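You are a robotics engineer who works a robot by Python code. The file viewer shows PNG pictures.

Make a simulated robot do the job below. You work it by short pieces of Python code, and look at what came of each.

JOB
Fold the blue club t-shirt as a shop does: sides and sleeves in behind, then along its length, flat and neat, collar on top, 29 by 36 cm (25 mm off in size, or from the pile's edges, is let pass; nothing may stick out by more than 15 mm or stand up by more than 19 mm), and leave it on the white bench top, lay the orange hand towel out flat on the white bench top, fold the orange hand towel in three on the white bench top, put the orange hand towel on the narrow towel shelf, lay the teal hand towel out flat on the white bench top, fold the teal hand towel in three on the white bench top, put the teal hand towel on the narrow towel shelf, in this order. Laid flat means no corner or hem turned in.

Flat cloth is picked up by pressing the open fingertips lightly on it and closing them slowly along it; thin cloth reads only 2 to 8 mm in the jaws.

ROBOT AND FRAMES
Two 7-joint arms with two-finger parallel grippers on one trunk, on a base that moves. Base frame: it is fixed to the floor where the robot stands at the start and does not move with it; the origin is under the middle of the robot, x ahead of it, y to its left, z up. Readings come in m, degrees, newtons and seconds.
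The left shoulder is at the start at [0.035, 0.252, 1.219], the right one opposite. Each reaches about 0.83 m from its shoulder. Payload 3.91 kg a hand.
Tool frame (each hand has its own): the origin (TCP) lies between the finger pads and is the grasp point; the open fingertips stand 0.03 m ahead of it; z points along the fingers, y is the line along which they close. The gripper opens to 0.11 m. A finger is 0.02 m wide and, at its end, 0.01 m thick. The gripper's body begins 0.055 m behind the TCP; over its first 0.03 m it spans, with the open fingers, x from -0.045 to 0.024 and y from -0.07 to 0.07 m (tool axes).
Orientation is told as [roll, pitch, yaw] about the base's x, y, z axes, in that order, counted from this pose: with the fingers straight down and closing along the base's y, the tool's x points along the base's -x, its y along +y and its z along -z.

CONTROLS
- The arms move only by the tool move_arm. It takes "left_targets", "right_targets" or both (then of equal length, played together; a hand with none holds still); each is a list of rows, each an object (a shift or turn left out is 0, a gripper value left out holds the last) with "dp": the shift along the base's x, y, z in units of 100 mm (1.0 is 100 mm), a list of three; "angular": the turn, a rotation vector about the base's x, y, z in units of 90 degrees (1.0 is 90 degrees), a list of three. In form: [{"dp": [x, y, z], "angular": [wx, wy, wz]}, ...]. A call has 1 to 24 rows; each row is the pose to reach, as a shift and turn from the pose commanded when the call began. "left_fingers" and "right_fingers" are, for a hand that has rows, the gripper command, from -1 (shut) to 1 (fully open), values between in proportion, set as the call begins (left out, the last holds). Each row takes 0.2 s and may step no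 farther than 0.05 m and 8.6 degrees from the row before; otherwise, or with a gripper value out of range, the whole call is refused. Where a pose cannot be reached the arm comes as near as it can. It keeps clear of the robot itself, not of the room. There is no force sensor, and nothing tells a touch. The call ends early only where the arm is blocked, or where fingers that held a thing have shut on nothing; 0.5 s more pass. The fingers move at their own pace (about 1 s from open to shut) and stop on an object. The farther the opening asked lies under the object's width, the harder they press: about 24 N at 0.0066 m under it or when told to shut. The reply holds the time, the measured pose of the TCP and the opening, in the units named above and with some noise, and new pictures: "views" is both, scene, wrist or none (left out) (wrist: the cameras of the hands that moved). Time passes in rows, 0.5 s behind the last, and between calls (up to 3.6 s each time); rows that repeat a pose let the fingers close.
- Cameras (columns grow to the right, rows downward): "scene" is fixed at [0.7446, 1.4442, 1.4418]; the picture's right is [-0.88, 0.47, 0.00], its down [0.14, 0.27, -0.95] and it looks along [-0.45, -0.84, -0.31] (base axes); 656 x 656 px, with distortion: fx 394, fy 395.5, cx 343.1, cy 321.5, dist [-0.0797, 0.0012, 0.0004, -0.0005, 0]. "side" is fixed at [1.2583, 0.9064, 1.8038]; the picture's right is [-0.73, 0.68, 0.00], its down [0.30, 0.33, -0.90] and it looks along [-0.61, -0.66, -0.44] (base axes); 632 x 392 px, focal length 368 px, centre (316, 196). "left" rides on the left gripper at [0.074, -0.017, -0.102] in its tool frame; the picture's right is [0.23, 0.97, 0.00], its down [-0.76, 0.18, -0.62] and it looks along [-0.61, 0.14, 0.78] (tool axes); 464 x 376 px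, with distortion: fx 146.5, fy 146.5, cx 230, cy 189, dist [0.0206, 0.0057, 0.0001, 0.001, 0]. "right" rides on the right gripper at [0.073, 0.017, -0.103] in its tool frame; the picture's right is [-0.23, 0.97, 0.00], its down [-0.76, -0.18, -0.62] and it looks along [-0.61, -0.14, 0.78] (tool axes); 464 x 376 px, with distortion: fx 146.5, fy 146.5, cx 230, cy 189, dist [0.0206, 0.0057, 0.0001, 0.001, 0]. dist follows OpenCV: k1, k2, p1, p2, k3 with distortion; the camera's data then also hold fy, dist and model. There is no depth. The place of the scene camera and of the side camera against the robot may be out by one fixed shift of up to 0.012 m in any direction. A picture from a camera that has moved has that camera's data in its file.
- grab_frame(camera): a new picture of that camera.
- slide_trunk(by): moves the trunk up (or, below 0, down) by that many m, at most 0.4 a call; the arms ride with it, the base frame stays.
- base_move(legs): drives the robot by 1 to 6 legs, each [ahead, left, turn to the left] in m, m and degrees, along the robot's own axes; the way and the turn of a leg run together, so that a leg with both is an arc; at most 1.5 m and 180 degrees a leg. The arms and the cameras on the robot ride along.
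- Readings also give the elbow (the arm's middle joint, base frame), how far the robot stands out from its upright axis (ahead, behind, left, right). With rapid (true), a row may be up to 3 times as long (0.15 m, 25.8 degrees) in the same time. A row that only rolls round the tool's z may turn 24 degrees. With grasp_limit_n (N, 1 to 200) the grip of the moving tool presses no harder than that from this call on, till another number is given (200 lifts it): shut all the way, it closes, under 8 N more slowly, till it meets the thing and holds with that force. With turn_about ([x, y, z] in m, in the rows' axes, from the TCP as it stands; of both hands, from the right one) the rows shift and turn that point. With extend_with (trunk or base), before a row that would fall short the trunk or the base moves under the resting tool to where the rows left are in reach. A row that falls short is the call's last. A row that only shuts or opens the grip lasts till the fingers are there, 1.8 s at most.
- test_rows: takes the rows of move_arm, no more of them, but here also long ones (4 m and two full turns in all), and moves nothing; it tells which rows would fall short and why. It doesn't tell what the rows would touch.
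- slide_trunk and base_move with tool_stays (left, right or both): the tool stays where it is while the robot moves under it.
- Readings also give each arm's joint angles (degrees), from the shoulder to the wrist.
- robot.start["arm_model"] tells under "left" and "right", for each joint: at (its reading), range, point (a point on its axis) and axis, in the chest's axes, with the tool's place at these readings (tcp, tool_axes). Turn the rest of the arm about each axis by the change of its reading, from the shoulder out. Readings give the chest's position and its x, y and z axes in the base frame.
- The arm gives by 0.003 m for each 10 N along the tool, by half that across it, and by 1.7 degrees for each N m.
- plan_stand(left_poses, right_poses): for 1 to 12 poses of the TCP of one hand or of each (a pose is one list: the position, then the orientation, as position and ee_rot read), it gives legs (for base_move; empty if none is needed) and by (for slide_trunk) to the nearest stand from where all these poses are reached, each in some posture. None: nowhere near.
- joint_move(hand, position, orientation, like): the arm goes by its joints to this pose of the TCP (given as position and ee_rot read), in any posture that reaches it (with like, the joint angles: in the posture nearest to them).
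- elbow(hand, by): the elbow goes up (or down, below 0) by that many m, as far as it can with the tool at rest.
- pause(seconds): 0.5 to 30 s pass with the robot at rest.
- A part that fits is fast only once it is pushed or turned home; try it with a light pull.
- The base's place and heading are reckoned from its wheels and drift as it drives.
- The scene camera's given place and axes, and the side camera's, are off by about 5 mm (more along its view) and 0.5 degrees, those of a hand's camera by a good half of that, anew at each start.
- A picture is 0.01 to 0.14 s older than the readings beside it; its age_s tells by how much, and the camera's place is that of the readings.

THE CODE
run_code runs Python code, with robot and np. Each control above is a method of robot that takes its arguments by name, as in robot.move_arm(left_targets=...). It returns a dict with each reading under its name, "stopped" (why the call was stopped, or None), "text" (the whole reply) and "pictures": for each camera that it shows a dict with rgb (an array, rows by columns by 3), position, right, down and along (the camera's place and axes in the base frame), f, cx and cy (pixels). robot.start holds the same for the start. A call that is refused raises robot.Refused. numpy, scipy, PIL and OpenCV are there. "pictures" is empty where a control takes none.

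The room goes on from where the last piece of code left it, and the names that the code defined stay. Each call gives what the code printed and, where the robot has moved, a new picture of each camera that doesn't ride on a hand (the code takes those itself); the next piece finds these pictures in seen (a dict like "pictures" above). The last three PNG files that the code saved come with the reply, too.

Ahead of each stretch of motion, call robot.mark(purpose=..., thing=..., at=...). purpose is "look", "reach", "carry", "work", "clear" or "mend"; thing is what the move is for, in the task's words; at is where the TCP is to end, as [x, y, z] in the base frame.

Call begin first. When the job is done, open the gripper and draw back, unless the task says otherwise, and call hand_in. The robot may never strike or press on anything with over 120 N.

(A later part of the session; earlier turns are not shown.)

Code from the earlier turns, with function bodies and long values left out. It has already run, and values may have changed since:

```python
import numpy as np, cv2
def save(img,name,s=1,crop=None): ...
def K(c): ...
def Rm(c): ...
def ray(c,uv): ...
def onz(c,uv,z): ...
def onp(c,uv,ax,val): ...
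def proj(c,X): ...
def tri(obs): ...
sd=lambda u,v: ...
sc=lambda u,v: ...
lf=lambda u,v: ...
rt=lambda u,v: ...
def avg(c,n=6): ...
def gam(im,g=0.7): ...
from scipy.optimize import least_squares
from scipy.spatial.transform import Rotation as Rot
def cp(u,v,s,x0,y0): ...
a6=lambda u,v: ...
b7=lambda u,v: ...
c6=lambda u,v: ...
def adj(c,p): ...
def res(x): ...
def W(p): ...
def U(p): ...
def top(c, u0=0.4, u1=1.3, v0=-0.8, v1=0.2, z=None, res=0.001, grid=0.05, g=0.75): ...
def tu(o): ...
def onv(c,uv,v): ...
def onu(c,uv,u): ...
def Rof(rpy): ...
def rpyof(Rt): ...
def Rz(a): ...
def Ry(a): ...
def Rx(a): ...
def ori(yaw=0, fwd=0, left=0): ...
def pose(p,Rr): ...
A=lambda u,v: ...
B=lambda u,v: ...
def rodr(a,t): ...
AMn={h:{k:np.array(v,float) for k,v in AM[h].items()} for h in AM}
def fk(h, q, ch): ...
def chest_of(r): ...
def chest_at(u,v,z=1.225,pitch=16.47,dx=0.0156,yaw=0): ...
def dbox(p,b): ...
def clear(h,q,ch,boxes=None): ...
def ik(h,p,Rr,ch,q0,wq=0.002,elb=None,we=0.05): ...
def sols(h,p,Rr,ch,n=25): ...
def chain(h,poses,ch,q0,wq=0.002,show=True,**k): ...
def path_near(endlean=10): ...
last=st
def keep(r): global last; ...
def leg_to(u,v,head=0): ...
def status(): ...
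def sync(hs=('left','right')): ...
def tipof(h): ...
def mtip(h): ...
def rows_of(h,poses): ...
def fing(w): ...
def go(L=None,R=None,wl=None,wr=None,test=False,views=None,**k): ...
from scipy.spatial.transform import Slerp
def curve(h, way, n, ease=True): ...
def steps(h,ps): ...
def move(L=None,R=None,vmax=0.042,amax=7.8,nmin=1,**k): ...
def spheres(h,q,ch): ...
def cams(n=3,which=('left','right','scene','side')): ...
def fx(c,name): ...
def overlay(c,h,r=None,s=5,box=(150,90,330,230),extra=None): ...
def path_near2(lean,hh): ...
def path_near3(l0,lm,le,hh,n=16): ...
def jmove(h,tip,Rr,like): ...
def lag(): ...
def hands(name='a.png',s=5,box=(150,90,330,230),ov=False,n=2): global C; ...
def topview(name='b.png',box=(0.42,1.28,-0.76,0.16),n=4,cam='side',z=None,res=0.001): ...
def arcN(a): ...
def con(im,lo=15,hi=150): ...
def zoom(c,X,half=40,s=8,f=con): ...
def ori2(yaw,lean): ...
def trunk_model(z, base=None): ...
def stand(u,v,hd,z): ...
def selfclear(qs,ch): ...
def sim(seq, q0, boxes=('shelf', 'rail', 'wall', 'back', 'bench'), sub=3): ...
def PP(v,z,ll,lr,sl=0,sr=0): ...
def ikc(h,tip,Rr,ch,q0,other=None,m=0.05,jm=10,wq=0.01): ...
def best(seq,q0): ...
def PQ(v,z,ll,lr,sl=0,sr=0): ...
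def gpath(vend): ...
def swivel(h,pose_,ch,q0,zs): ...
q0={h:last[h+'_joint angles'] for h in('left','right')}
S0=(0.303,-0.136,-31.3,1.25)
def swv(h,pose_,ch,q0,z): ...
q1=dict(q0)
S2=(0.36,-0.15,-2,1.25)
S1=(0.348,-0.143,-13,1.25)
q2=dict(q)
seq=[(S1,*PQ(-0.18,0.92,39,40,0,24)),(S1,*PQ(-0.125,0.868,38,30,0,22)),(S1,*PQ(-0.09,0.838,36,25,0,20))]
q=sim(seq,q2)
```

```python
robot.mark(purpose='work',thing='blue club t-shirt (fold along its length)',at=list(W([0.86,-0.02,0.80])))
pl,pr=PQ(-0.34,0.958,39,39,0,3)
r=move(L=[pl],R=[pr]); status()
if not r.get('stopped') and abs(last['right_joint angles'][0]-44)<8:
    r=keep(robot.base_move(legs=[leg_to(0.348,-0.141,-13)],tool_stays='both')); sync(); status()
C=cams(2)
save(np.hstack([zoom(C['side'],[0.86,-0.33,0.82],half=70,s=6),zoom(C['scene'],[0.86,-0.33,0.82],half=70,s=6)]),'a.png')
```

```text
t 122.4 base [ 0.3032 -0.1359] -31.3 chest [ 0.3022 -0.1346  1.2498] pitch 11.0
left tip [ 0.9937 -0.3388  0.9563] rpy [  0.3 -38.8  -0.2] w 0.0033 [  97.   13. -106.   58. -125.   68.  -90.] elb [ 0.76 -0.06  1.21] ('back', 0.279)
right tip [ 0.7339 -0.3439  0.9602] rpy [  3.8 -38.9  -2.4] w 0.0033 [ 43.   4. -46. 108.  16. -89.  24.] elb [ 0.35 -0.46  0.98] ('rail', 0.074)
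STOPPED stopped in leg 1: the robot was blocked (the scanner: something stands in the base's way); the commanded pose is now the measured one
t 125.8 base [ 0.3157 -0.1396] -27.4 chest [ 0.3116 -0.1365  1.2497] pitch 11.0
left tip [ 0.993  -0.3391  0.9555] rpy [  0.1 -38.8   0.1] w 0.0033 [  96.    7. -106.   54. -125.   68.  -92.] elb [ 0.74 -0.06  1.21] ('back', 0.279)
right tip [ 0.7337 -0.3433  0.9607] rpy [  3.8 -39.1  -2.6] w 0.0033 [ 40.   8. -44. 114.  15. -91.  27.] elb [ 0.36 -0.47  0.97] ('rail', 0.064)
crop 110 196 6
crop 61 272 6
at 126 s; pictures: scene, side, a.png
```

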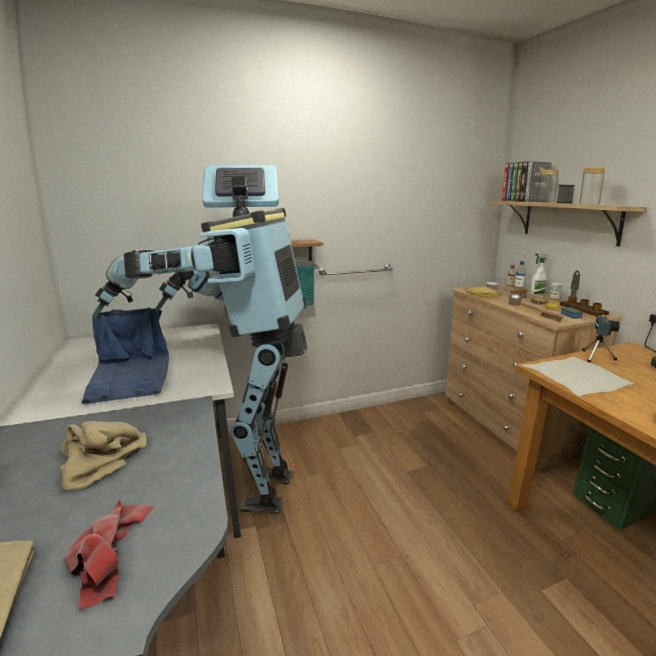

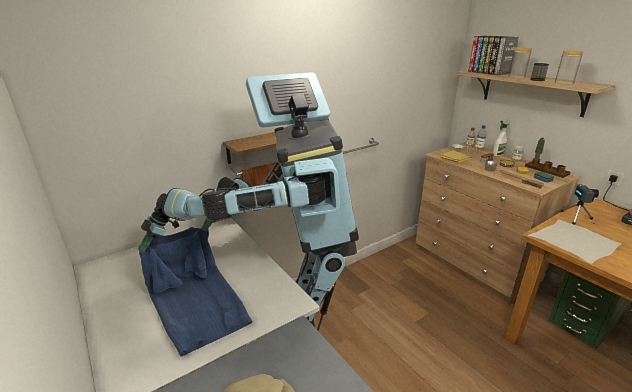

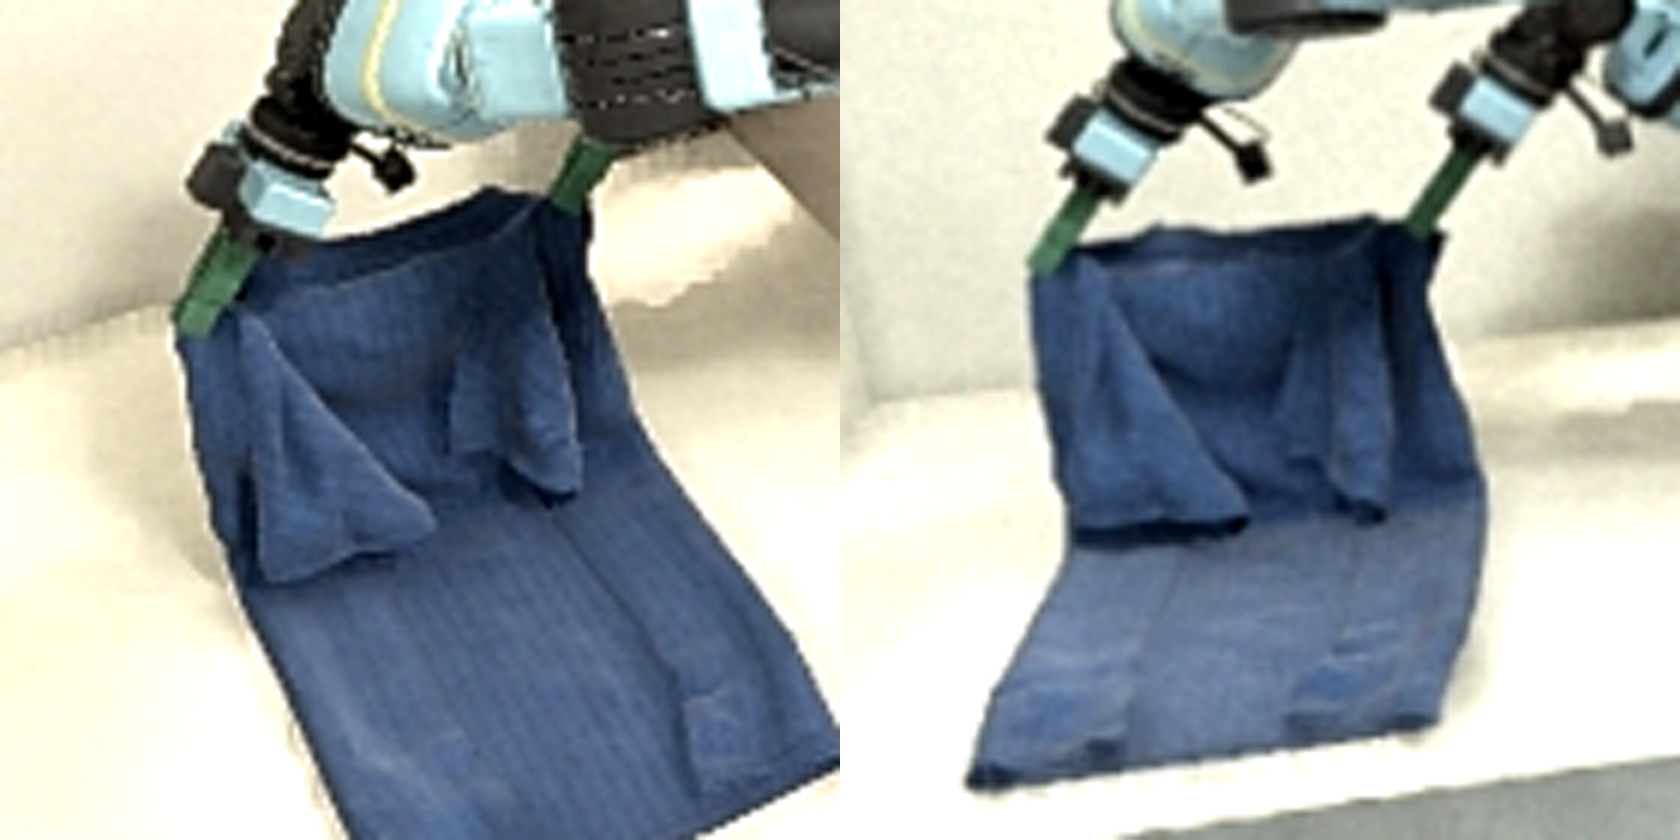

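```python
print(last['text'])
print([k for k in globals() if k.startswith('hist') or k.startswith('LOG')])
print(robot.start['text'][:3000] if 'text' in robot.start else robot.start.keys())
c=C['scene']; save(gam(c['rgb']),'a.png',5,(170,380,330,590))
```

```text
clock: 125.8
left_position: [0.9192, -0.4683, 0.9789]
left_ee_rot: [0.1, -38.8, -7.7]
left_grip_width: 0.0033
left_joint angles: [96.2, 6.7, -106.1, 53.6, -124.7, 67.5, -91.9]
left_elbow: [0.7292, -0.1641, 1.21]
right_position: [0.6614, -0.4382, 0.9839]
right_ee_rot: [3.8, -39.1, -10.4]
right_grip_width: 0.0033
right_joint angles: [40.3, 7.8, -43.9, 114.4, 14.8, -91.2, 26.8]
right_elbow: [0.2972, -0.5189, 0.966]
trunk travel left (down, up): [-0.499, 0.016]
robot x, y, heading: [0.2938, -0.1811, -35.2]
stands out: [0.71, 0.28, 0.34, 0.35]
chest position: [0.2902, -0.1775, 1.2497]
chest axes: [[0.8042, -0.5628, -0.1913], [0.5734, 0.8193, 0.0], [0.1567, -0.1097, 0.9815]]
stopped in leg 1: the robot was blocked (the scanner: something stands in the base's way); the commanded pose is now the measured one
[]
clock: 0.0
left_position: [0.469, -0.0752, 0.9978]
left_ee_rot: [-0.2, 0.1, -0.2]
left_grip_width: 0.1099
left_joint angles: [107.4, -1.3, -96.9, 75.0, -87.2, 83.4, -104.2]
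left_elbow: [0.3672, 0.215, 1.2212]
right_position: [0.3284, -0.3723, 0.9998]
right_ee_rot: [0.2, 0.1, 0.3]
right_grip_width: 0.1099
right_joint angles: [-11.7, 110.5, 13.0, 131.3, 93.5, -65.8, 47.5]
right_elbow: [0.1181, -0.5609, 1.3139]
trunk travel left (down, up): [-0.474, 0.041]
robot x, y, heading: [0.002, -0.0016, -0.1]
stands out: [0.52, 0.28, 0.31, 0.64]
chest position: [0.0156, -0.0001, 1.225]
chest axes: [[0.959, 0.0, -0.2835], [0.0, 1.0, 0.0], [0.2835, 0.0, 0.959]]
at 126 s; pictures: a.png
```

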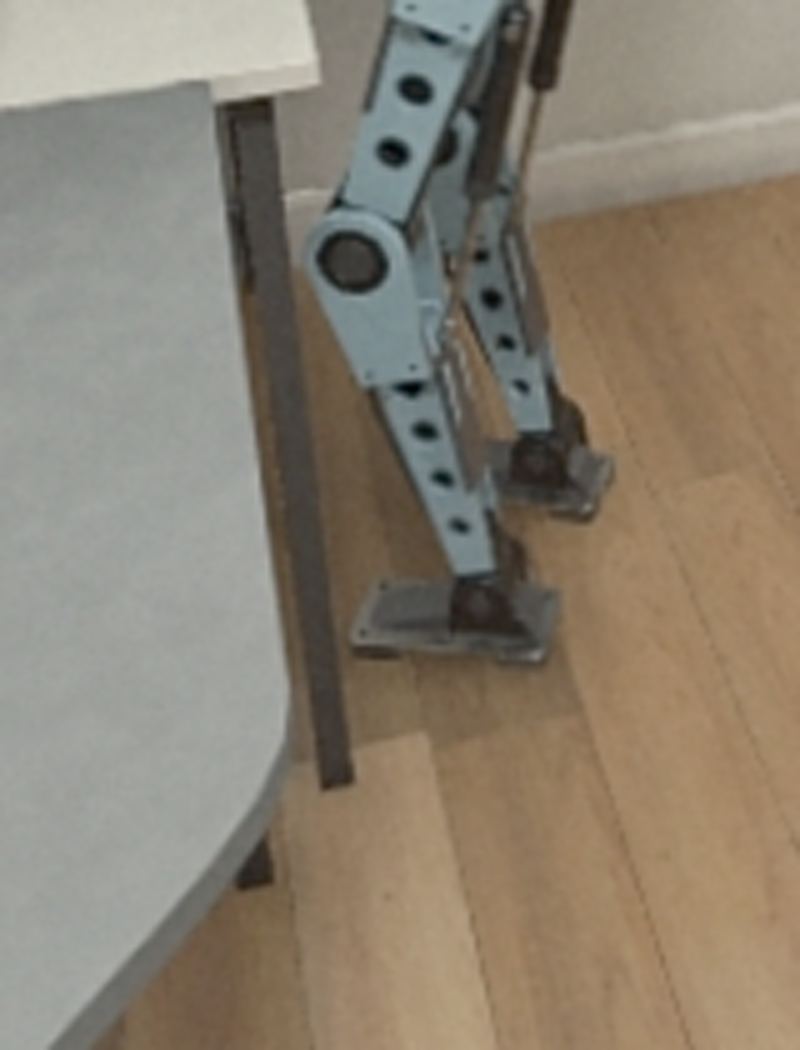

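```python
c=C['scene']; a=cv2.resize(gam(c['rgb'])[290:450,180:320],None,fx=6,fy=6,interpolation=cv2.INTER_CUBIC)
c=C['side']; b=cv2.resize(gam(c['rgb'])[210:370,250:390],None,fx=6,fy=6,interpolation=cv2.INTER_CUBIC)
save(np.hstack([a,b]),'a.png')
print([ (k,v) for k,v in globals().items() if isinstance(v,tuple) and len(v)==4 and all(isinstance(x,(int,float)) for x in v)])
print(robot.start.keys())
```

```text
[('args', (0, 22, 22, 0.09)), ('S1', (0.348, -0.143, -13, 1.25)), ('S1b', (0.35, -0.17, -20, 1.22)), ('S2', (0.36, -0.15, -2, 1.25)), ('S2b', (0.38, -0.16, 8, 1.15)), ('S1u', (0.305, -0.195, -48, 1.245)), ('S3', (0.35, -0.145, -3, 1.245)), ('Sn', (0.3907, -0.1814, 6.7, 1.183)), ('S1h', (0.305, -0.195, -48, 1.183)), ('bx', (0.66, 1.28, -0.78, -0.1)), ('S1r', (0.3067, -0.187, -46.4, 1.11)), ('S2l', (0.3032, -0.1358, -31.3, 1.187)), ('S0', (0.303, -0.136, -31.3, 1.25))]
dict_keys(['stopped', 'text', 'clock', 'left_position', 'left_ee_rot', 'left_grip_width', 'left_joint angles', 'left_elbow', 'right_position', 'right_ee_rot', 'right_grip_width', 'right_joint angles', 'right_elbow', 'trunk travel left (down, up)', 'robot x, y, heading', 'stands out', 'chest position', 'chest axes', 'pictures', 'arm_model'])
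at 126 s; pictures: a.png
```

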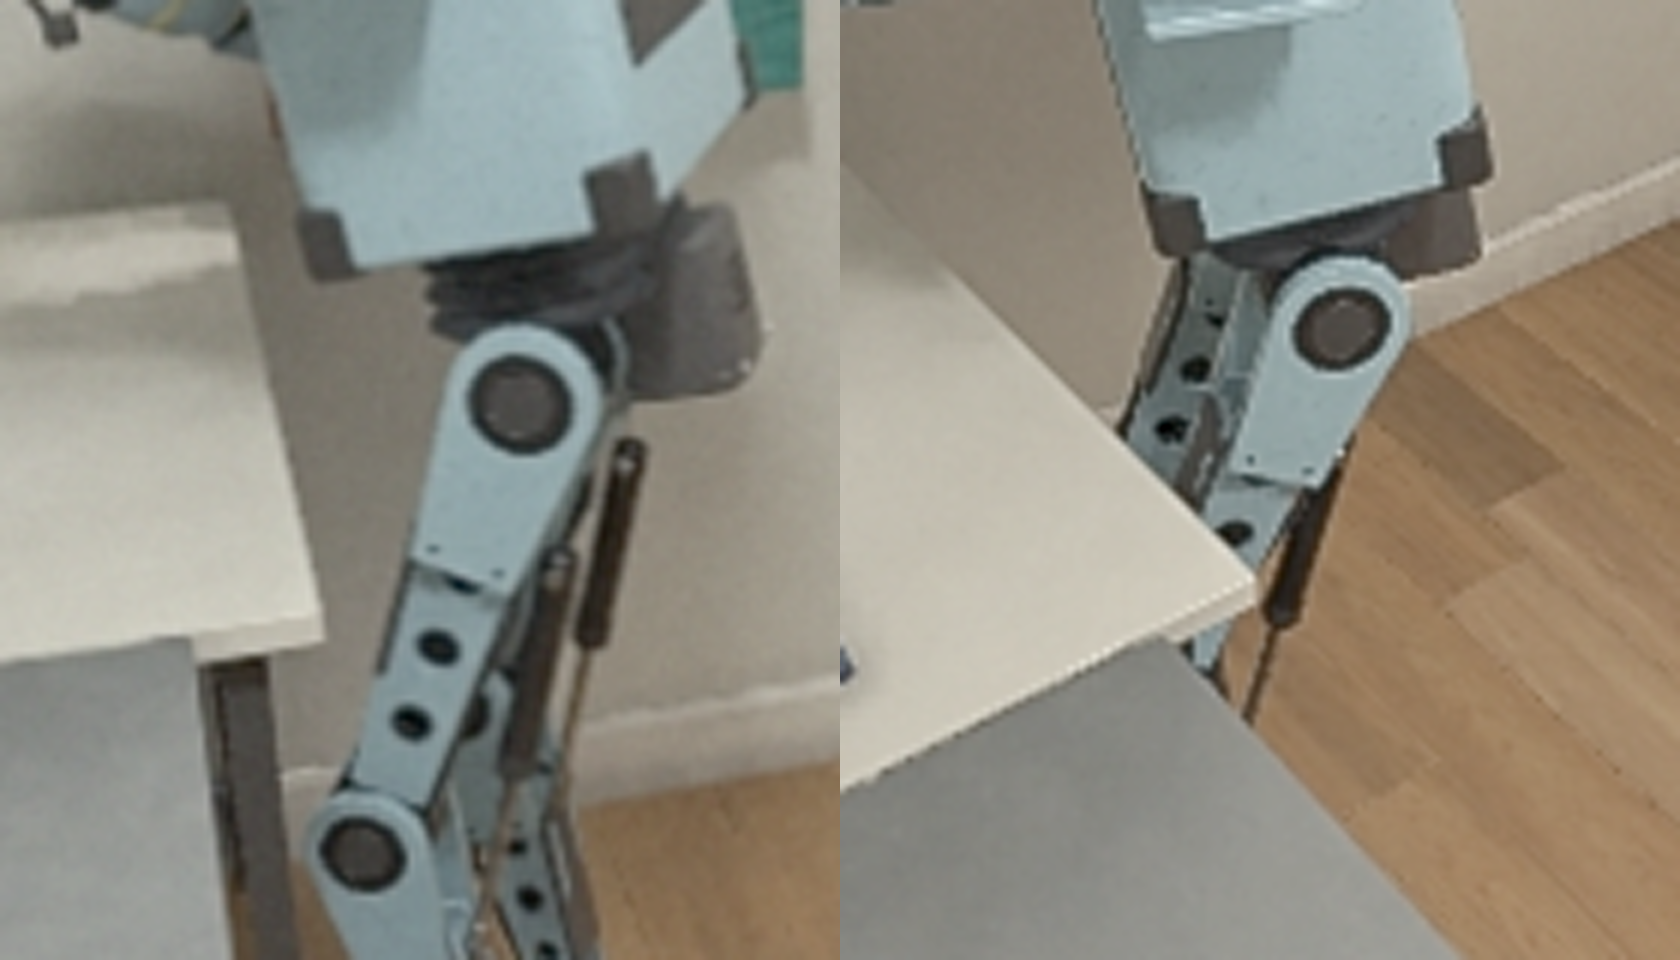

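```python
q0={h:last[h+'_joint angles'] for h in('left','right')}
S0=(0.3157,-0.1396,-27.4,1.25)
def sim2(seq,q0):
    q={h:np.array(q0[h],float) for h in q0}; prev=None
    for it in seq:
        sd_,pl,pr=it[:3]; worst={}
        if len(it)>3:
            for h,z in it[3].items():
                z0=fk(h,q[h],stand(*sd_))[2][3][2]
                for zz in np.linspace(z0,z,4)[1:]:
                    q[h]=swv(h,pl if h=='left' else pr,stand(*sd_),q[h],zz)
                    for kk,vv in clear(h,q[h],stand(*sd_),('shelf','rail','wall','back')).items(): worst[h[0]+kk]=min(worst.get(h[0]+kk,9),vv)
        for t in (np.arange(1,4)/3 if prev else [1]):
            ch=stand(*(np.array(sd_) if not prev else np.array(prev[0])*(1-t)+np.array(sd_)*t)); info={}
            for k,(h,p) in enumerate((('left',pl),('right',pr))):
                tip,Rr=np.array(p[0],float),p[1]
                if prev:
                    tip=np.array(prev[k+1][0])*(1-t)+tip*t; Rr=Slerp([0,1],Rot.from_matrix([prev[k+1][1],p[1]]))(t).as_matrix()
                q[h],e,ea,eb=ik(h,tip-0.03*Rr[:,2],Rr,ch,q[h]); info[h]=(e,ea,eb)
                for kk,vv in clear(h,q[h],ch,('shelf','rail','wall','back')).items(): worst[h[0]+kk]=min(worst.get(h[0]+kk,9),vv)
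            for kk,vv in selfclear(q,ch).items(): worst[kk]=min(worst.get(kk,9),vv)
        print(tuple(round(x,3) for x in sd_),np.round(pl[0],3),{k:v for k,v in worst.items() if v<0.04})
        print('      ',' '.join('%s %s e%.3f %s'%(h[0],q[h].round().astype(int),info[h][0],info[h][2].round(2)) for h in q))
        prev=it
    return q
S1=(0.322,-0.157,-17,1.25); S2=(0.36,-0.178,4,1.25)
seq=[(S0,*PQ(-0.34,0.958,39,39,0,3)),(S1,*PQ(-0.34,0.958,39,39,0,3)),(S1,*PQ(-0.30,0.985,39,42,0,8)),(S1,*PQ(-0.265,0.985,39,43,0,13)),(S1,*PQ(-0.22,0.955,39,42,0,16)),(S2,*PQ(-0.22,0.955,42,42,0,16)),(S2,*PQ(-0.16,0.90,42,38,0,18)),(S2,*PQ(-0.16,0.90,42,38,0,18),{'right':1.08}),(S2,*PQ(-0.09,0.838,40,25,0,18)),(S2,*PQ(-0.02,0.775,38,20,0,16))]
q=sim2(seq,q0)
```

```text
(0.316, -0.14, -27.4, 1.25) [ 0.993 -0.34   0.958] {}
       l [  97    8 -106   56 -125   68  -91] e0.000 [ 0.75 -0.06  1.21] r [ 40   8 -44 115  15 -92  27] e0.000 [ 0.37 -0.48  0.97]
(0.322, -0.157, -17, 1.25) [ 0.993 -0.34   0.958] {'rrail': 0.033}
       l [  95   -7 -105   42 -123   64 -100] e0.000 [ 0.7  -0.08  1.2 ] r [ 35  14 -40 125  11 -96  32] e0.000 [ 0.39 -0.5   0.95]
(0.322, -0.157, -17, 1.25) [ 0.993 -0.3    0.985] {}
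       l [  99    4 -105   58 -124   67  -96] e0.000 [ 0.73 -0.03  1.23] r [ 35   9 -42 126   9 -97  36] e0.000 [ 0.4  -0.48  0.95]
(0.322, -0.157, -17, 1.25) [ 0.993 -0.265  0.985] {'rchest': 0.03}
       l [ 100   10 -106   67 -125   68  -93] e0.000 [0.74 0.01 1.23] r [ 33   5 -43 125   7 -94  39] e0.000 [ 0.4  -0.46  0.95]
(0.322, -0.157, -17, 1.25) [ 0.993 -0.22   0.955] {'rchest': 0.016}
       l [  99   17 -108   74 -129   66  -90] e0.000 [0.75 0.05 1.22] r [ 30   2 -48 120   3 -89  42] e0.000 [ 0.39 -0.43  0.94]
(0.36, -0.178, 4, 1.25) [ 0.993 -0.22   0.955] {'rchest': 0.016}
       l [  96   -7 -107   61 -131   60  -98] e0.000 [0.69 0.03 1.21] r [ 17  11 -43 139 -11 -98  52] e0.000 [ 0.46 -0.47  0.92]
(0.36, -0.178, 4, 1.25) [ 0.993 -0.16   0.9  ] {'rchest': 0.003}
       l [  92    1 -111   66 -137   55  -94] e0.000 [0.69 0.08 1.18] r [ 16   6 -47 127 -13 -89  56] e0.000 [ 0.45 -0.44  0.92]
(0.36, -0.178, 4, 1.25) [ 0.993 -0.16   0.9  ] {'rshelf': 0.028}
       l [  92    1 -111   66 -137   55  -94] e0.000 [0.69 0.08 1.18] r [ 70  24 -98 127  14 -89 115] e0.000 [ 0.67 -0.52  1.08]
(0.36, -0.178, 4, 1.25) [ 0.993 -0.09   0.838] {}
       l [  87    8 -113   66 -140   47  -95] e0.000 [0.68 0.12 1.15] r [ 68  14 -96 108  26 -76 109] e0.000 [ 0.67 -0.46  1.06]
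(0.36, -0.178, 4, 1.25) [ 0.993 -0.02   0.775] {'rchest': 0.039}
       l [  82   13 -116   59 -140   37  -98] e0.000 [0.66 0.14 1.13] r [ 64   0 -97  85  30 -68 103] e0.000 [ 0.66 -0.38  1.04]
at 126 s; pictures: none, as the robot has not moved
```

```python
S1=(0.325,-0.16,-15,1.25); S2=(0.365,-0.181,6,1.25)
seq=[(S0,*PQ(-0.34,0.958,39,39,0,3)),(S1,*PQ(-0.34,0.958,39,39,0,3)),(S1,*PQ(-0.30,0.985,39,41,0,5)),(S1,*PQ(-0.255,0.982,39,42,0,7)),(S2,*PQ(-0.255,0.982,39,42,0,7)),(S2,*PQ(-0.255,0.982,39,42,0,7),{'right':1.02}),(S2,*PQ(-0.21,0.947,40,40,0,8)),(S2,*PQ(-0.16,0.90,40,35,0,8)),(S2,*PQ(-0.09,0.838,40,25,0,8)),(S2,*PQ(-0.09,0.838,40,25,0,8),{'right':1.1}),(S2,*PQ(-0.02,0.775,38,20,0,8))]
q=sim2(seq,q0)
print()
S1=(0.322,-0.157,-17,1.25); S2=(0.365,-0.181,6,1.25)
seq=[(S0,*PQ(-0.34,0.958,39,39,0,3)),(S1,*PQ(-0.34,0.958,39,39,0,3)),(S1,*PQ(-0.30,0.985,39,41,0,7)),(S1,*PQ(-0.265,0.985,39,43,0,11)),(S2,*PQ(-0.265,0.985,39,43,0,11)),(S2,*PQ(-0.265,0.985,39,43,0,11),{'right':1.09}),(S2,*PQ(-0.21,0.947,40,40,0,12)),(S2,*PQ(-0.16,0.90,40,35,0,12)),(S2,*PQ(-0.09,0.838,40,25,0,12)),(S2,*PQ(-0.02,0.775,38,20,0,12))]
q=sim2(seq,q0)
```

```text
(0.316, -0.14, -27.4, 1.25) [ 0.993 -0.34   0.958] {}
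       l [  97    8 -106   56 -125   68  -91] e0.000 [ 0.75 -0.06  1.21] r [ 40   8 -44 115  15 -92  27] e0.000 [ 0.37 -0.48  0.97]
(0.325, -0.16, -15, 1.25) [ 0.993 -0.34   0.958] {'rrail': 0.028, 'lchest': 0.034}
       l [  94  -10 -105   39 -123   63 -102] e0.000 [ 0.7  -0.09  1.2 ] r [ 33  15 -39 127  10 -97  34] e0.000 [ 0.4  -0.51  0.95]
(0.325, -0.16, -15, 1.25) [ 0.993 -0.3    0.985] {'rrail': 0.037}
       l [  99    1 -105   56 -124   67  -97] e0.000 [ 0.72 -0.03  1.22] r [  36    9  -43  128    6 -101   36] e0.000 [ 0.42 -0.48  0.95]
(0.325, -0.16, -15, 1.25) [ 0.993 -0.255  0.982] {'rchest': 0.027}
       l [ 100   10 -106   68 -126   67  -94] e0.000 [0.74 0.02 1.23] r [  35    5  -47  125    1 -100   40] e0.000 [ 0.42 -0.45  0.95]
(0.365, -0.181, 6, 1.25) [ 0.993 -0.255  0.982] {'lchest': 0.024, 'rchest': -0.072}
       l [  97  -15 -104   52 -123   62 -106] e0.000 [ 0.68 -0.01  1.22] r [  1 -21 -27 142 -34 -95   8] e0.010 [ 0.37 -0.3   0.94]
(0.365, -0.181, 6, 1.25) [ 0.993 -0.255  0.982] {'lchest': 0.024, 'rchest': -0.072}
       l [  97  -15 -104   52 -123   62 -106] e0.000 [ 0.68 -0.01  1.22] r [  1 -21 -27 142 -34 -95   8] e0.010 [ 0.37 -0.3   0.94]
(0.365, -0.181, 6, 1.25) [ 0.993 -0.21   0.947] {'lchest': 0.029, 'rchest': -0.072}
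       l [  95   -7 -107   60 -128   59 -101] e0.000 [0.69 0.04 1.2 ] r [ -3 -21 -31 136 -34 -88  14] e0.000 [ 0.35 -0.3   0.94]
(0.365, -0.181, 6, 1.25) [ 0.993 -0.16   0.9  ] {'rchest': -0.072}
       l [  92   -1 -110   64 -133   55  -98] e0.000 [0.68 0.07 1.18] r [ -1 -21 -33 124 -34 -86  22] e0.000 [ 0.35 -0.3   0.94]
(0.365, -0.181, 6, 1.25) [ 0.993 -0.09   0.838] {'rchest': -0.072}
       l [  87    7 -113   65 -139   47  -96] e0.000 [0.67 0.12 1.15] r [  8 -21 -36 105 -28 -89  34] e0.000 [ 0.4  -0.29  0.94]
(0.365, -0.181, 6, 1.25) [ 0.993 -0.09   0.838] {'rchest': -0.072}
       l [  87    7 -113   65 -139   47  -96] e0.000 [0.67 0.12 1.15] r [  8 -21 -36 105 -28 -89  34] e0.000 [ 0.4  -0.29  0.94]
(0.365, -0.181, 6, 1.25) [ 0.993 -0.02   0.775] {'rchest': -0.072, 'arms': 0.039}
       l [  82   11 -115   58 -139   37 -100] e0.000 [0.66 0.14 1.12] r [ 19 -21 -41  82 -20 -83  50] e0.000 [ 0.46 -0.29  0.95]

(0.316, -0.14, -27.4, 1.25) [ 0.993 -0.34   0.958] {}
       l [  97    8 -106   56 -125   68  -91] e0.000 [ 0.75 -0.06  1.21] r [ 40   8 -44 115  15 -92  27] e0.000 [ 0.37 -0.48  0.97]
(0.322, -0.157, -17, 1.25) [ 0.993 -0.34   0.958] {'rrail': 0.033}
       l [  95   -7 -105   42 -123   64 -100] e0.000 [ 0.7  -0.08  1.2 ] r [ 35  14 -40 125  11 -96  32] e0.000 [ 0.39 -0.5   0.95]
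(0.322, -0.157, -17, 1.25) [ 0.993 -0.3    0.985] {}
       l [  99    4 -105   58 -124   67  -96] e0.000 [ 0.73 -0.03  1.23] r [ 36   8 -42 126   9 -99  36] e0.000 [ 0.41 -0.48  0.95]
(0.322, -0.157, -17, 1.25) [ 0.993 -0.265  0.985] {'rchest': 0.029}
       l [ 100   10 -106   67 -125   68  -93] e0.000 [0.74 0.01 1.23] r [ 34   5 -45 125   5 -96  39] e0.000 [ 0.41 -0.46  0.95]
(0.365, -0.181, 6, 1.25) [ 0.993 -0.265  0.985] {'lchest': 0.02, 'rchest': -0.072}
       l [  97  -17 -103   49 -123   62 -107] e0.000 [ 0.68 -0.02  1.22] r [  1 -21 -24 142 -30 -94   9] e0.021 [ 0.37 -0.3   0.94]
(0.365, -0.181, 6, 1.25) [ 0.993 -0.265  0.985] {'lchest': 0.02, 'rchest': -0.072}
       l [  97  -17 -103   49 -123   62 -107] e0.000 [ 0.68 -0.02  1.22] r [  1 -21 -24 142 -30 -94   9] e0.021 [ 0.37 -0.3   0.94]
(0.365, -0.181, 6, 1.25) [ 0.993 -0.21   0.947] {'lchest': 0.027, 'rchest': -0.072}
       l [  95   -7 -107   60 -128   59 -101] e0.000 [0.69 0.04 1.2 ] r [ -4 -21 -29 138 -30 -87  14] e0.000 [ 0.34 -0.31  0.94]
(0.365, -0.181, 6, 1.25) [ 0.993 -0.16   0.9  ] {'rchest': -0.072}
       l [  92   -1 -110   64 -133   55  -98] e0.000 [0.68 0.07 1.18] r [ -2 -21 -31 126 -30 -84  22] e0.000 [ 0.35 -0.3   0.94]
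(0.365, -0.181, 6, 1.25) [ 0.993 -0.09   0.838] {'rchest': -0.072}
       l [  87    7 -113   65 -139   47  -96] e0.000 [0.67 0.12 1.15] r [  6 -21 -34 107 -25 -86  33] e0.000 [ 0.39 -0.3   0.94]
(0.365, -0.181, 6, 1.25) [ 0.993 -0.02   0.775] {'rchest': -0.072}
       l [  82   11 -115   58 -139   37 -100] e0.000 [0.66 0.14 1.12] r [ 16 -21 -39  85 -19 -80  47] e0.000 [ 0.45 -0.29  0.95]
at 126 s; pictures: none, as the robot has not moved
```

```python
S2=(0.36,-0.178,3,1.25)
A=PQ(-0.34,0.958,39,39,0,3); B=PQ(-0.265,0.985,39,39,0,3); Cc=PQ(-0.17,0.91,39,32,0,8)
seq=[(S0,*A),(S0,*A,{'right':0.995}),(S0,*PQ(-0.30,0.985,39,39,0,3)),(S0,*B),(S0,*B,{'right':1.08}),(S0,*PQ(-0.21,0.947,39,36,0,5)),(S0,*Cc),(S2,*Cc),(S2,*PQ(-0.09,0.838,40,25,0,10)),(S2,*PQ(-0.02,0.775,38,20,0,12))]
q=sim2(seq,q0)
```

```text
(0.316, -0.14, -27.4, 1.25) [ 0.993 -0.34   0.958] {}
       l [  97    8 -106   56 -125   68  -91] e0.000 [ 0.75 -0.06  1.21] r [ 40   8 -44 115  15 -92  27] e0.000 [ 0.37 -0.48  0.97]
(0.316, -0.14, -27.4, 1.25) [ 0.993 -0.34   0.958] {'rrail': 0.015}
       l [  97    8 -106   56 -125   68  -91] e0.000 [ 0.75 -0.06  1.21] r [ 48  15 -53 115  21 -88  37] e0.000 [ 0.38 -0.52  0.99]
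(0.316, -0.14, -27.4, 1.25) [ 0.993 -0.3    0.985] {'rrail': 0.023}
       l [ 101   17 -106   69 -125   71  -88] e0.000 [ 0.77 -0.01  1.23] r [ 51   9 -55 115  19 -94  40] e0.000 [ 0.4 -0.5  1. ]
(0.316, -0.14, -27.4, 1.25) [ 0.993 -0.265  0.985] {'rchest': 0.039}
       l [ 102   23 -107   77 -127   72  -87] e0.000 [0.78 0.02 1.24] r [ 51   4 -58 114  16 -96  43] e0.000 [ 0.42 -0.47  1.  ]
(0.316, -0.14, -27.4, 1.25) [ 0.993 -0.265  0.985] {'rshelf': 0.012, 'rrail': -0.001}
       l [ 102   23 -107   77 -127   72  -87] e0.000 [0.78 0.02 1.24] r [ 70  12 -76 114  29 -88  63] e0.000 [ 0.45 -0.54  1.08]
(0.316, -0.14, -27.4, 1.25) [ 0.993 -0.21   0.947] {'rshelf': 0.023, 'rrail': 0.012}
       l [  99   31 -110   85 -132   69  -83] e0.000 [0.78 0.07 1.23] r [ 67   5 -80 107  27 -86  66] e0.000 [ 0.46 -0.5   1.06]
(0.316, -0.14, -27.4, 1.25) [ 0.993 -0.17   0.91 ] {'rchest': 0.037}
       l [  97   36 -112   88 -136   65  -81] e0.000 [0.78 0.1  1.21] r [ 64  -1 -81  99  27 -82  66] e0.000 [ 0.47 -0.46  1.05]
(0.36, -0.178, 3, 1.25) [ 0.993 -0.17   0.91 ] {'rshelf': 0.037}
       l [  93    1 -109   65 -131   57  -98] e0.000 [0.69 0.07 1.19] r [  55   19  -77  124   17 -102   89] e0.000 [ 0.62 -0.5   1.02]
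(0.36, -0.178, 3, 1.25) [ 0.993 -0.09   0.838] {}
       l [  87   10 -113   67 -141   48  -94] e0.000 [0.68 0.12 1.15] r [ 52   8 -79 104  18 -91  88] e0.000 [ 0.61 -0.43  1.  ]
(0.36, -0.178, 3, 1.25) [ 0.993 -0.02   0.775] {'rchest': 0.012}
       l [  82   14 -115   60 -141   38  -97] e0.000 [0.67 0.15 1.13] r [ 50  -3 -80  82  19 -79  86] e0.000 [ 0.6  -0.37  0.99]
at 126 s; pictures: none, as the robot has not moved
```

```python
S1=(0.318,-0.155,-17,1.25); S2=(0.36,-0.178,3,1.25)
A=PQ(-0.34,0.958,39,39,0,3); B=PQ(-0.265,0.985,39,41,0,6); Cc=PQ(-0.20,0.938,39,38,0,10)
seq=[(S0,*A),(S1,*A),(S1,*PQ(-0.30,0.985,39,41,0,5)),(S1,*B),(S1,*B,{'right':0.975}),(S1,*Cc),(S2,*Cc),(S2,*Cc,{'right':1.10}),(S2,*PQ(-0.09,0.838,40,25,0,10)),(S2,*PQ(-0.02,0.775,38,20,0,12))]
q=sim2(seq,q0)
```

```text
(0.316, -0.14, -27.4, 1.25) [ 0.993 -0.34   0.958] {}
       l [  97    8 -106   56 -125   68  -91] e0.000 [ 0.75 -0.06  1.21] r [ 40   8 -44 115  15 -92  27] e0.000 [ 0.37 -0.48  0.97]
(0.318, -0.155, -17, 1.25) [ 0.993 -0.34   0.958] {'rrail': 0.035, 'lchest': 0.038}
       l [  94   -8 -105   39 -123   63 -102] e0.000 [ 0.7  -0.09  1.2 ] r [ 35  14 -40 124  11 -96  32] e0.000 [ 0.39 -0.5   0.96]
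(0.318, -0.155, -17, 1.25) [ 0.993 -0.3    0.985] {}
       l [  99    3 -105   56 -124   67  -97] e0.000 [ 0.72 -0.03  1.22] r [ 37   8 -43 125   8 -99  35] e0.000 [ 0.41 -0.48  0.96]
(0.318, -0.155, -17, 1.25) [ 0.993 -0.265  0.985] {'rchest': 0.028}
       l [ 100   10 -105   65 -125   68  -94] e0.000 [0.74 0.01 1.23] r [  37    4  -46  123    4 -100   37] e0.000 [ 0.42 -0.45  0.96]
(0.318, -0.155, -17, 1.25) [ 0.993 -0.265  0.985] {}
       l [ 100   10 -105   65 -125   68  -94] e0.000 [0.74 0.01 1.23] r [ 44   9 -52 123  10 -99  46] e0.000 [ 0.44 -0.49  0.97]
(0.318, -0.155, -17, 1.25) [ 0.993 -0.2    0.938] {'rchest': 0.024}
       l [  97   20 -109   75 -131   64  -90] e0.000 [0.74 0.07 1.21] r [ 40   3 -57 114   6 -93  50] e0.000 [ 0.43 -0.45  0.96]
(0.36, -0.178, 3, 1.25) [ 0.993 -0.2    0.938] {'rchest': 0.035}
       l [  95   -3 -107   63 -129   60 -100] e0.000 [0.69 0.05 1.2 ] r [  30   14  -54  132   -5 -105   61] e0.000 [ 0.52 -0.48  0.94]
(0.36, -0.178, 3, 1.25) [ 0.993 -0.2    0.938] {'rshelf': 0.023}
       l [  95   -3 -107   63 -129   60 -100] e0.000 [0.69 0.05 1.2 ] r [ 74  26 -94 132  22 -98 108] e0.000 [ 0.67 -0.53  1.1 ]
(0.36, -0.178, 3, 1.25) [ 0.993 -0.09   0.838] {}
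       l [  87   10 -113   67 -141   48  -94] e0.000 [0.68 0.12 1.15] r [ 67   9 -94 104  28 -85 103] e0.000 [ 0.67 -0.44  1.06]
(0.36, -0.178, 3, 1.25) [ 0.993 -0.02   0.775] {'rchest': 0.029}
       l [  82   14 -115   60 -141   38  -97] e0.000 [0.67 0.15 1.12] r [ 62  -3 -95  82  30 -73  98] e0.000 [ 0.64 -0.37  1.04]
at 126 s; pictures: none, as the robot has not moved
```

```python
r=keep(robot.base_move(legs=[leg_to(0.316,-0.157,-17)],tool_stays='both')); sync(); status()
if not r.get('stopped'):
    ch=chest_of(last)
    B=PQ(-0.275,0.986,39,41,0,6); M=PQ(-0.305,0.982,39,40,0,5)
    pl=move(L=[M[0],B[0]],R=[M[1],B[1]],plan=True)
    qs=chain('right',pl['right'],ch,last['right_joint angles']); print([selfclear({'right':q},ch)['rchest'] for q in qs])
    qs=chain('left',pl['left'],ch,last['left_joint angles'])
```

```text
t 128.0 base [ 0.3167 -0.1543] -17.0 chest [ 0.3123 -0.1534  1.2499] pitch 11.0
left tip [ 0.9925 -0.3406  0.9557] rpy [ -0.2 -38.8   0.3] w 0.0033 [  94.  -10. -105.   35. -122.   62. -104.] elb [ 0.69 -0.09  1.2 ] ('back', 0.28)
right tip [ 0.7327 -0.3442  0.9603] rpy [  3.8 -39.2  -2.9] w 0.0033 [ 35.  13. -40. 123.  11. -96.  32.] elb [ 0.39 -0.5   0.96] ('rail', 0.037)
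r [ 0.733 -0.315  0.983] [ 37.   9. -41. 124.  10. -99.  34.] 0.0 0.0 [ 0.41 -0.48  0.96] ('rail', 0.057)
r [ 0.733 -0.279  0.989] [ 37.   5. -45. 123.   6. -99.  37.] 0.0 0.0 [ 0.41 -0.46  0.96] ('shelf', 0.069)
[0.046, 0.031]
l [ 0.993 -0.311  0.98 ] [  98.   -1. -105.   50. -123.   65.  -99.] 0.0 0.0 [ 0.71 -0.05  1.22] ('back', 0.279)
l [ 0.993 -0.275  0.986] [ 100.    7. -105.   61. -124.   67.  -96.] 0.0 0.0 [ 0.73 -0.    1.23] ('back', 0.279)
at 128 s; pictures: scene, side
```

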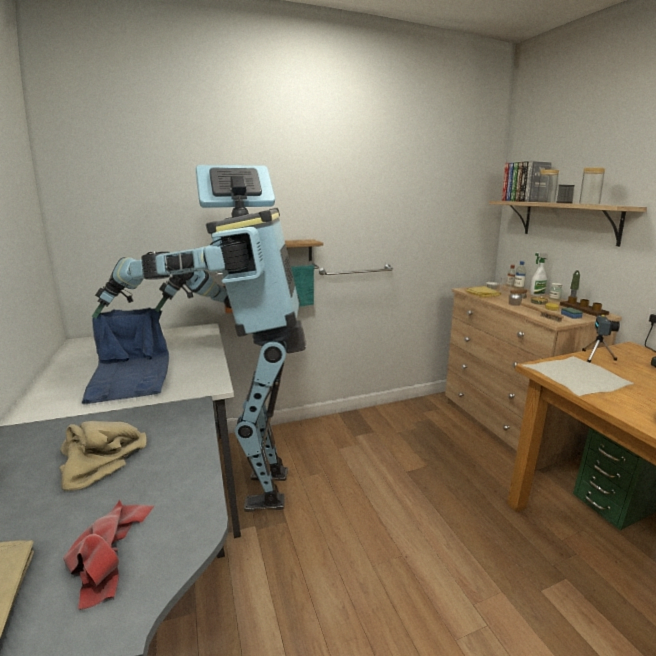

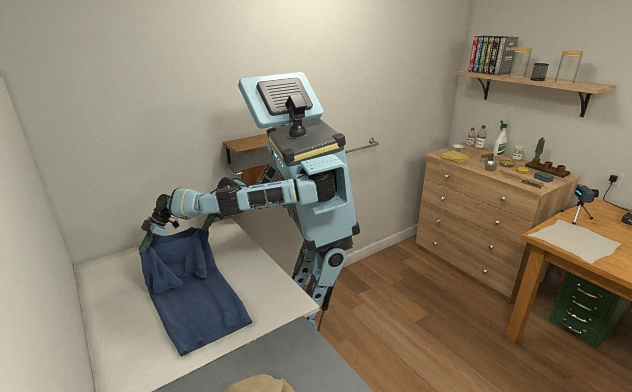

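```python
status()
assert abs(mtip('left')[1]+0.3406)<0.005
robot.mark(purpose='work',thing='blue club t-shirt (fold along its length)',at=list(W([0.86,-0.02,0.80])))
B=PQ(-0.275,0.986,39,41,0,6); M=PQ(-0.305,0.982,39,40,0,5)
r=move(L=[M[0],B[0]],R=[M[1],B[1]]); status()
if not r.get('stopped'):
    swivel('right',B[1],chest_of(last),last['right_joint angles'],[0.975,0.985,0.995])
C=cams(2)
save(np.hstack([zoom(C['side'],[0.86,-0.28,0.84],half=70,s=6),zoom(C['scene'],[0.86,-0.28,0.84],half=70,s=6)]),'a.png')
```

```text
t 128.0 base [ 0.3167 -0.1543] -17.0 chest [ 0.3123 -0.1534  1.2499] pitch 11.0
left tip [ 0.9925 -0.3406  0.9557] rpy [ -0.2 -38.8   0.3] w 0.0033 [  94.  -10. -105.   35. -122.   62. -104.] elb [ 0.69 -0.09  1.2 ] ('back', 0.28)
right tip [ 0.7327 -0.3442  0.9603] rpy [  3.8 -39.2  -2.9] w 0.0033 [ 35.  13. -40. 123.  11. -96.  32.] elb [ 0.39 -0.5   0.96] ('rail', 0.037)
t 130.6 base [ 0.3167 -0.1543] -17.0 chest [ 0.3122 -0.154   1.2496] pitch 11.0
left tip [ 0.9933 -0.2758  0.9859] rpy [ -0.1 -38.9   0.2] w 0.0033 [ 100.    7. -106.   61. -124.   67.  -96.] elb [ 0.73 -0.    1.23] ('back', 0.279)
right tip [ 0.7331 -0.2794  0.989 ] rpy [  8.2 -40.7  -5.3] w 0.0033 [ 37.   5. -44. 123.   6. -99.  36.] elb [ 0.41 -0.46  0.96] ('shelf', 0.068)
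   [ 43.  10. -50. 123.  11. -98.  45.] [ 0.43 -0.49  0.97] {'shelf': 0.056, 'rail': 0.046, 'wall': 0.186} {'rchest': 0.051, 'rhead': 0.177}
   [ 46.  12. -53. 123.  13. -98.  48.] [ 0.44 -0.51  0.98] {'shelf': 0.049, 'rail': 0.032, 'wall': 0.172} {'rchest': 0.06, 'rhead': 0.177}
   [ 48.  14. -56. 123.  15. -97.  52.] [ 0.44 -0.52  0.99] {'shelf': 0.044, 'rail': 0.02, 'wall': 0.16} {'rchest': 0.067, 'rhead': 0.177}
crop 113 198 6
crop 58 272 6
at 133 s; pictures: scene, side, a.png
```

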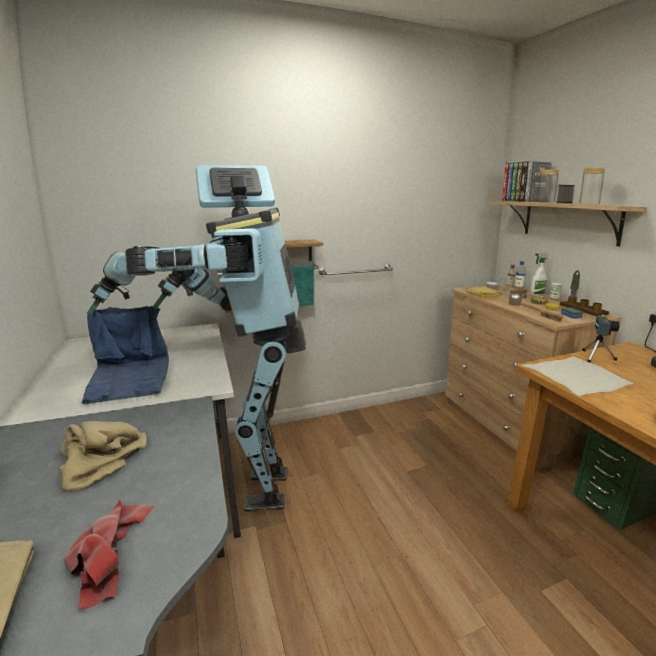

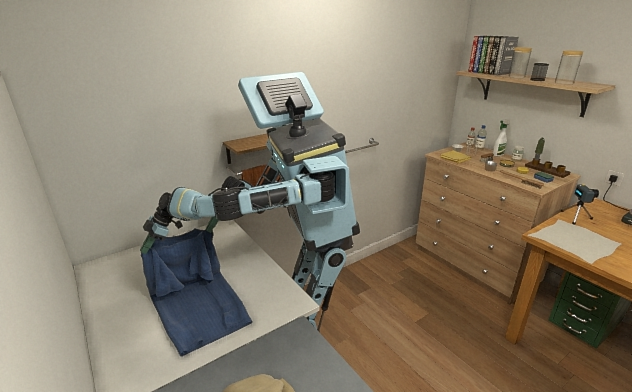

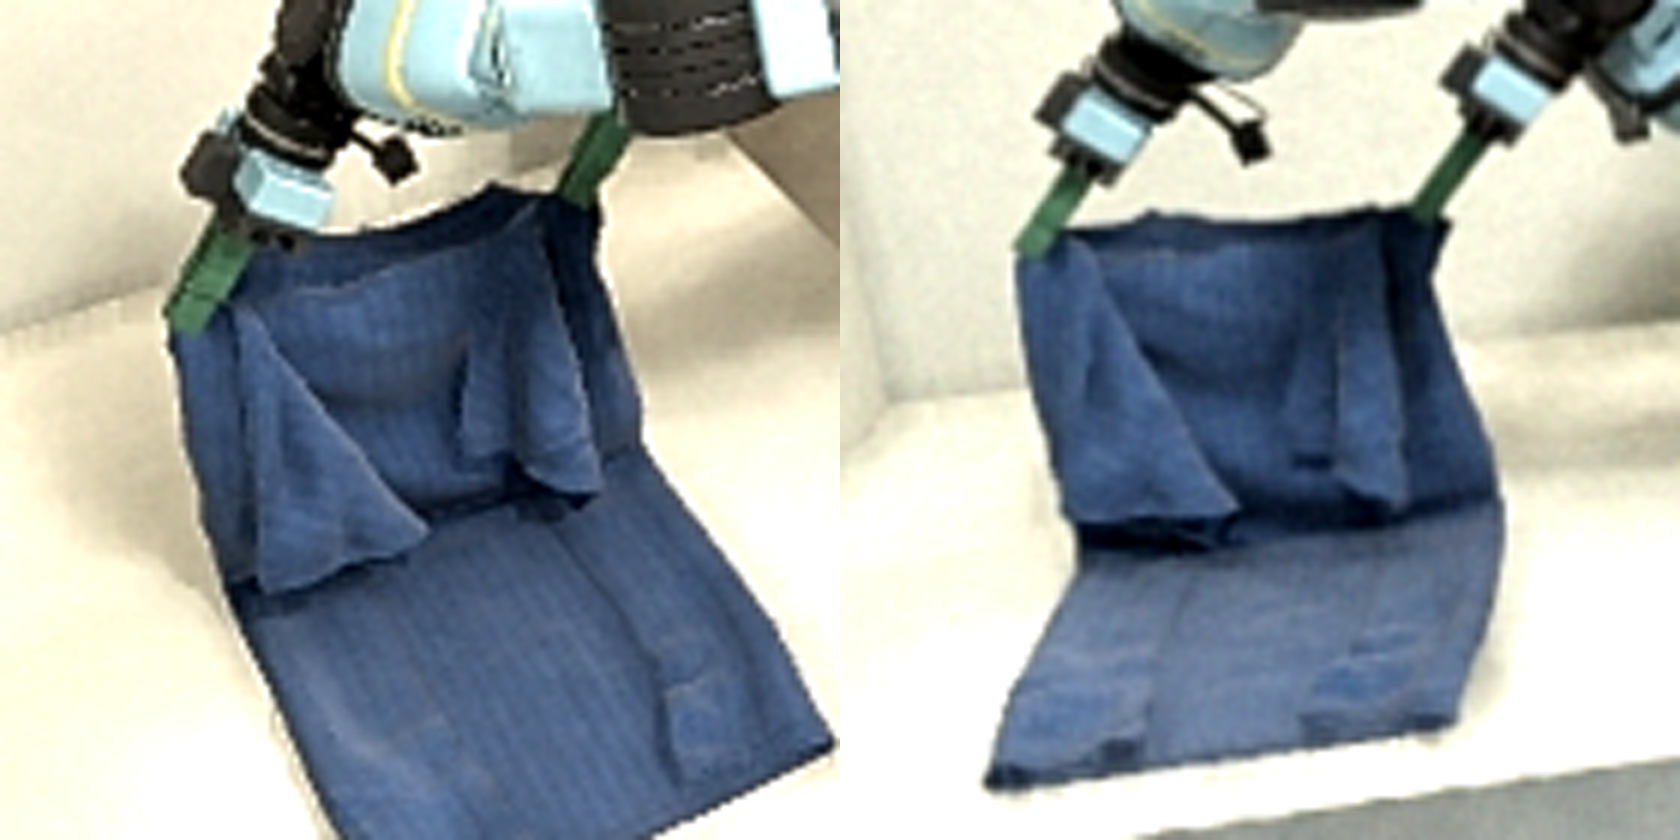

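```python
status()
assert abs(mtip('left')[1]+0.2758)<0.005
r=keep(robot.elbow(hand='right',by=0.025)); status()
ch=chest_of(last)
Cc=PQ(-0.205,0.942,39,38,0,10); M=PQ(-0.24,0.972,39,40,0,8)
pl=move(L=[M[0],Cc[0]],R=[M[1],Cc[1]],plan=True)
qs=chain('right',pl['right'],ch,last['right_joint angles']); mg=[selfclear({'right':q},ch)['rchest'] for q in qs]; print(mg)
if min(mg)>=0.029 and not r.get('stopped'):
    r=move(L=[M[0],Cc[0]],R=[M[1],Cc[1]]); status()
    q0={h:last[h+'_joint angles'] for h in('left','right')}
    S1=(0.3167,-0.1543,-17,1.25); S2=(0.35,-0.174,3,1.25)
    q=sim2([(S1,*Cc),(S2,*Cc),(S2,*Cc,{'right':1.10}),(S2,*PQ(-0.09,0.838,40,25,0,10)),(S2,*PQ(-0.02,0.775,38,20,0,12))],q0)
C=cams(2)
save(np.hstack([zoom(C['side'],[0.86,-0.2,0.84],half=70,s=6),zoom(C['scene'],[0.86,-0.2,0.84],half=70,s=6)]),'a.png')
```

```text
t 130.6 base [ 0.3167 -0.1543] -17.0 chest [ 0.3122 -0.154   1.2496] pitch 11.0
left tip [ 0.9933 -0.2758  0.9859] rpy [ -0.1 -38.9   0.2] w 0.0033 [ 100.    7. -106.   61. -124.   67.  -96.] elb [ 0.73 -0.    1.23] ('back', 0.279)
right tip [ 0.7331 -0.2794  0.989 ] rpy [  8.2 -40.7  -5.3] w 0.0033 [ 37.   5. -44. 123.   6. -99.  36.] elb [ 0.41 -0.46  0.96] ('shelf', 0.068)
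t 133.6 base [ 0.3167 -0.1543] -17.0 chest [ 0.3122 -0.1535  1.2496] pitch 11.0
left tip [ 0.9938 -0.2757  0.9856] rpy [ -0.1 -39.    0.2] w 0.0033 [ 100.    7. -106.   61. -124.   66.  -96.] elb [ 0.73 -0.    1.23] ('back', 0.278)
right tip [ 0.7329 -0.2795  0.9888] rpy [  7.9 -40.7  -5.1] w 0.0033 [ 44.  11. -51. 123.  12. -98.  46.] elb [ 0.43 -0.5   0.98] ('rail', 0.041)
r [ 0.733 -0.255  0.98 ] [ 43.   8. -53. 121.  10. -97.  47.] 0.0 0.0 [ 0.44 -0.48  0.97] ('rail', 0.058)
r [ 0.733 -0.227  0.963] [ 42.   5. -55. 117.   8. -95.  49.] 0.0 0.0 [ 0.43 -0.46  0.97] ('shelf', 0.069)
r [ 0.733 -0.209  0.945] [ 41.   4. -57. 114.   7. -93.  50.] 0.0 0.0 [ 0.43 -0.45  0.96] ('shelf', 0.069)
[0.044, 0.034, 0.027]
crop 119 209 6
crop 56 278 6
at 134 s; pictures: scene, side, a.png
```

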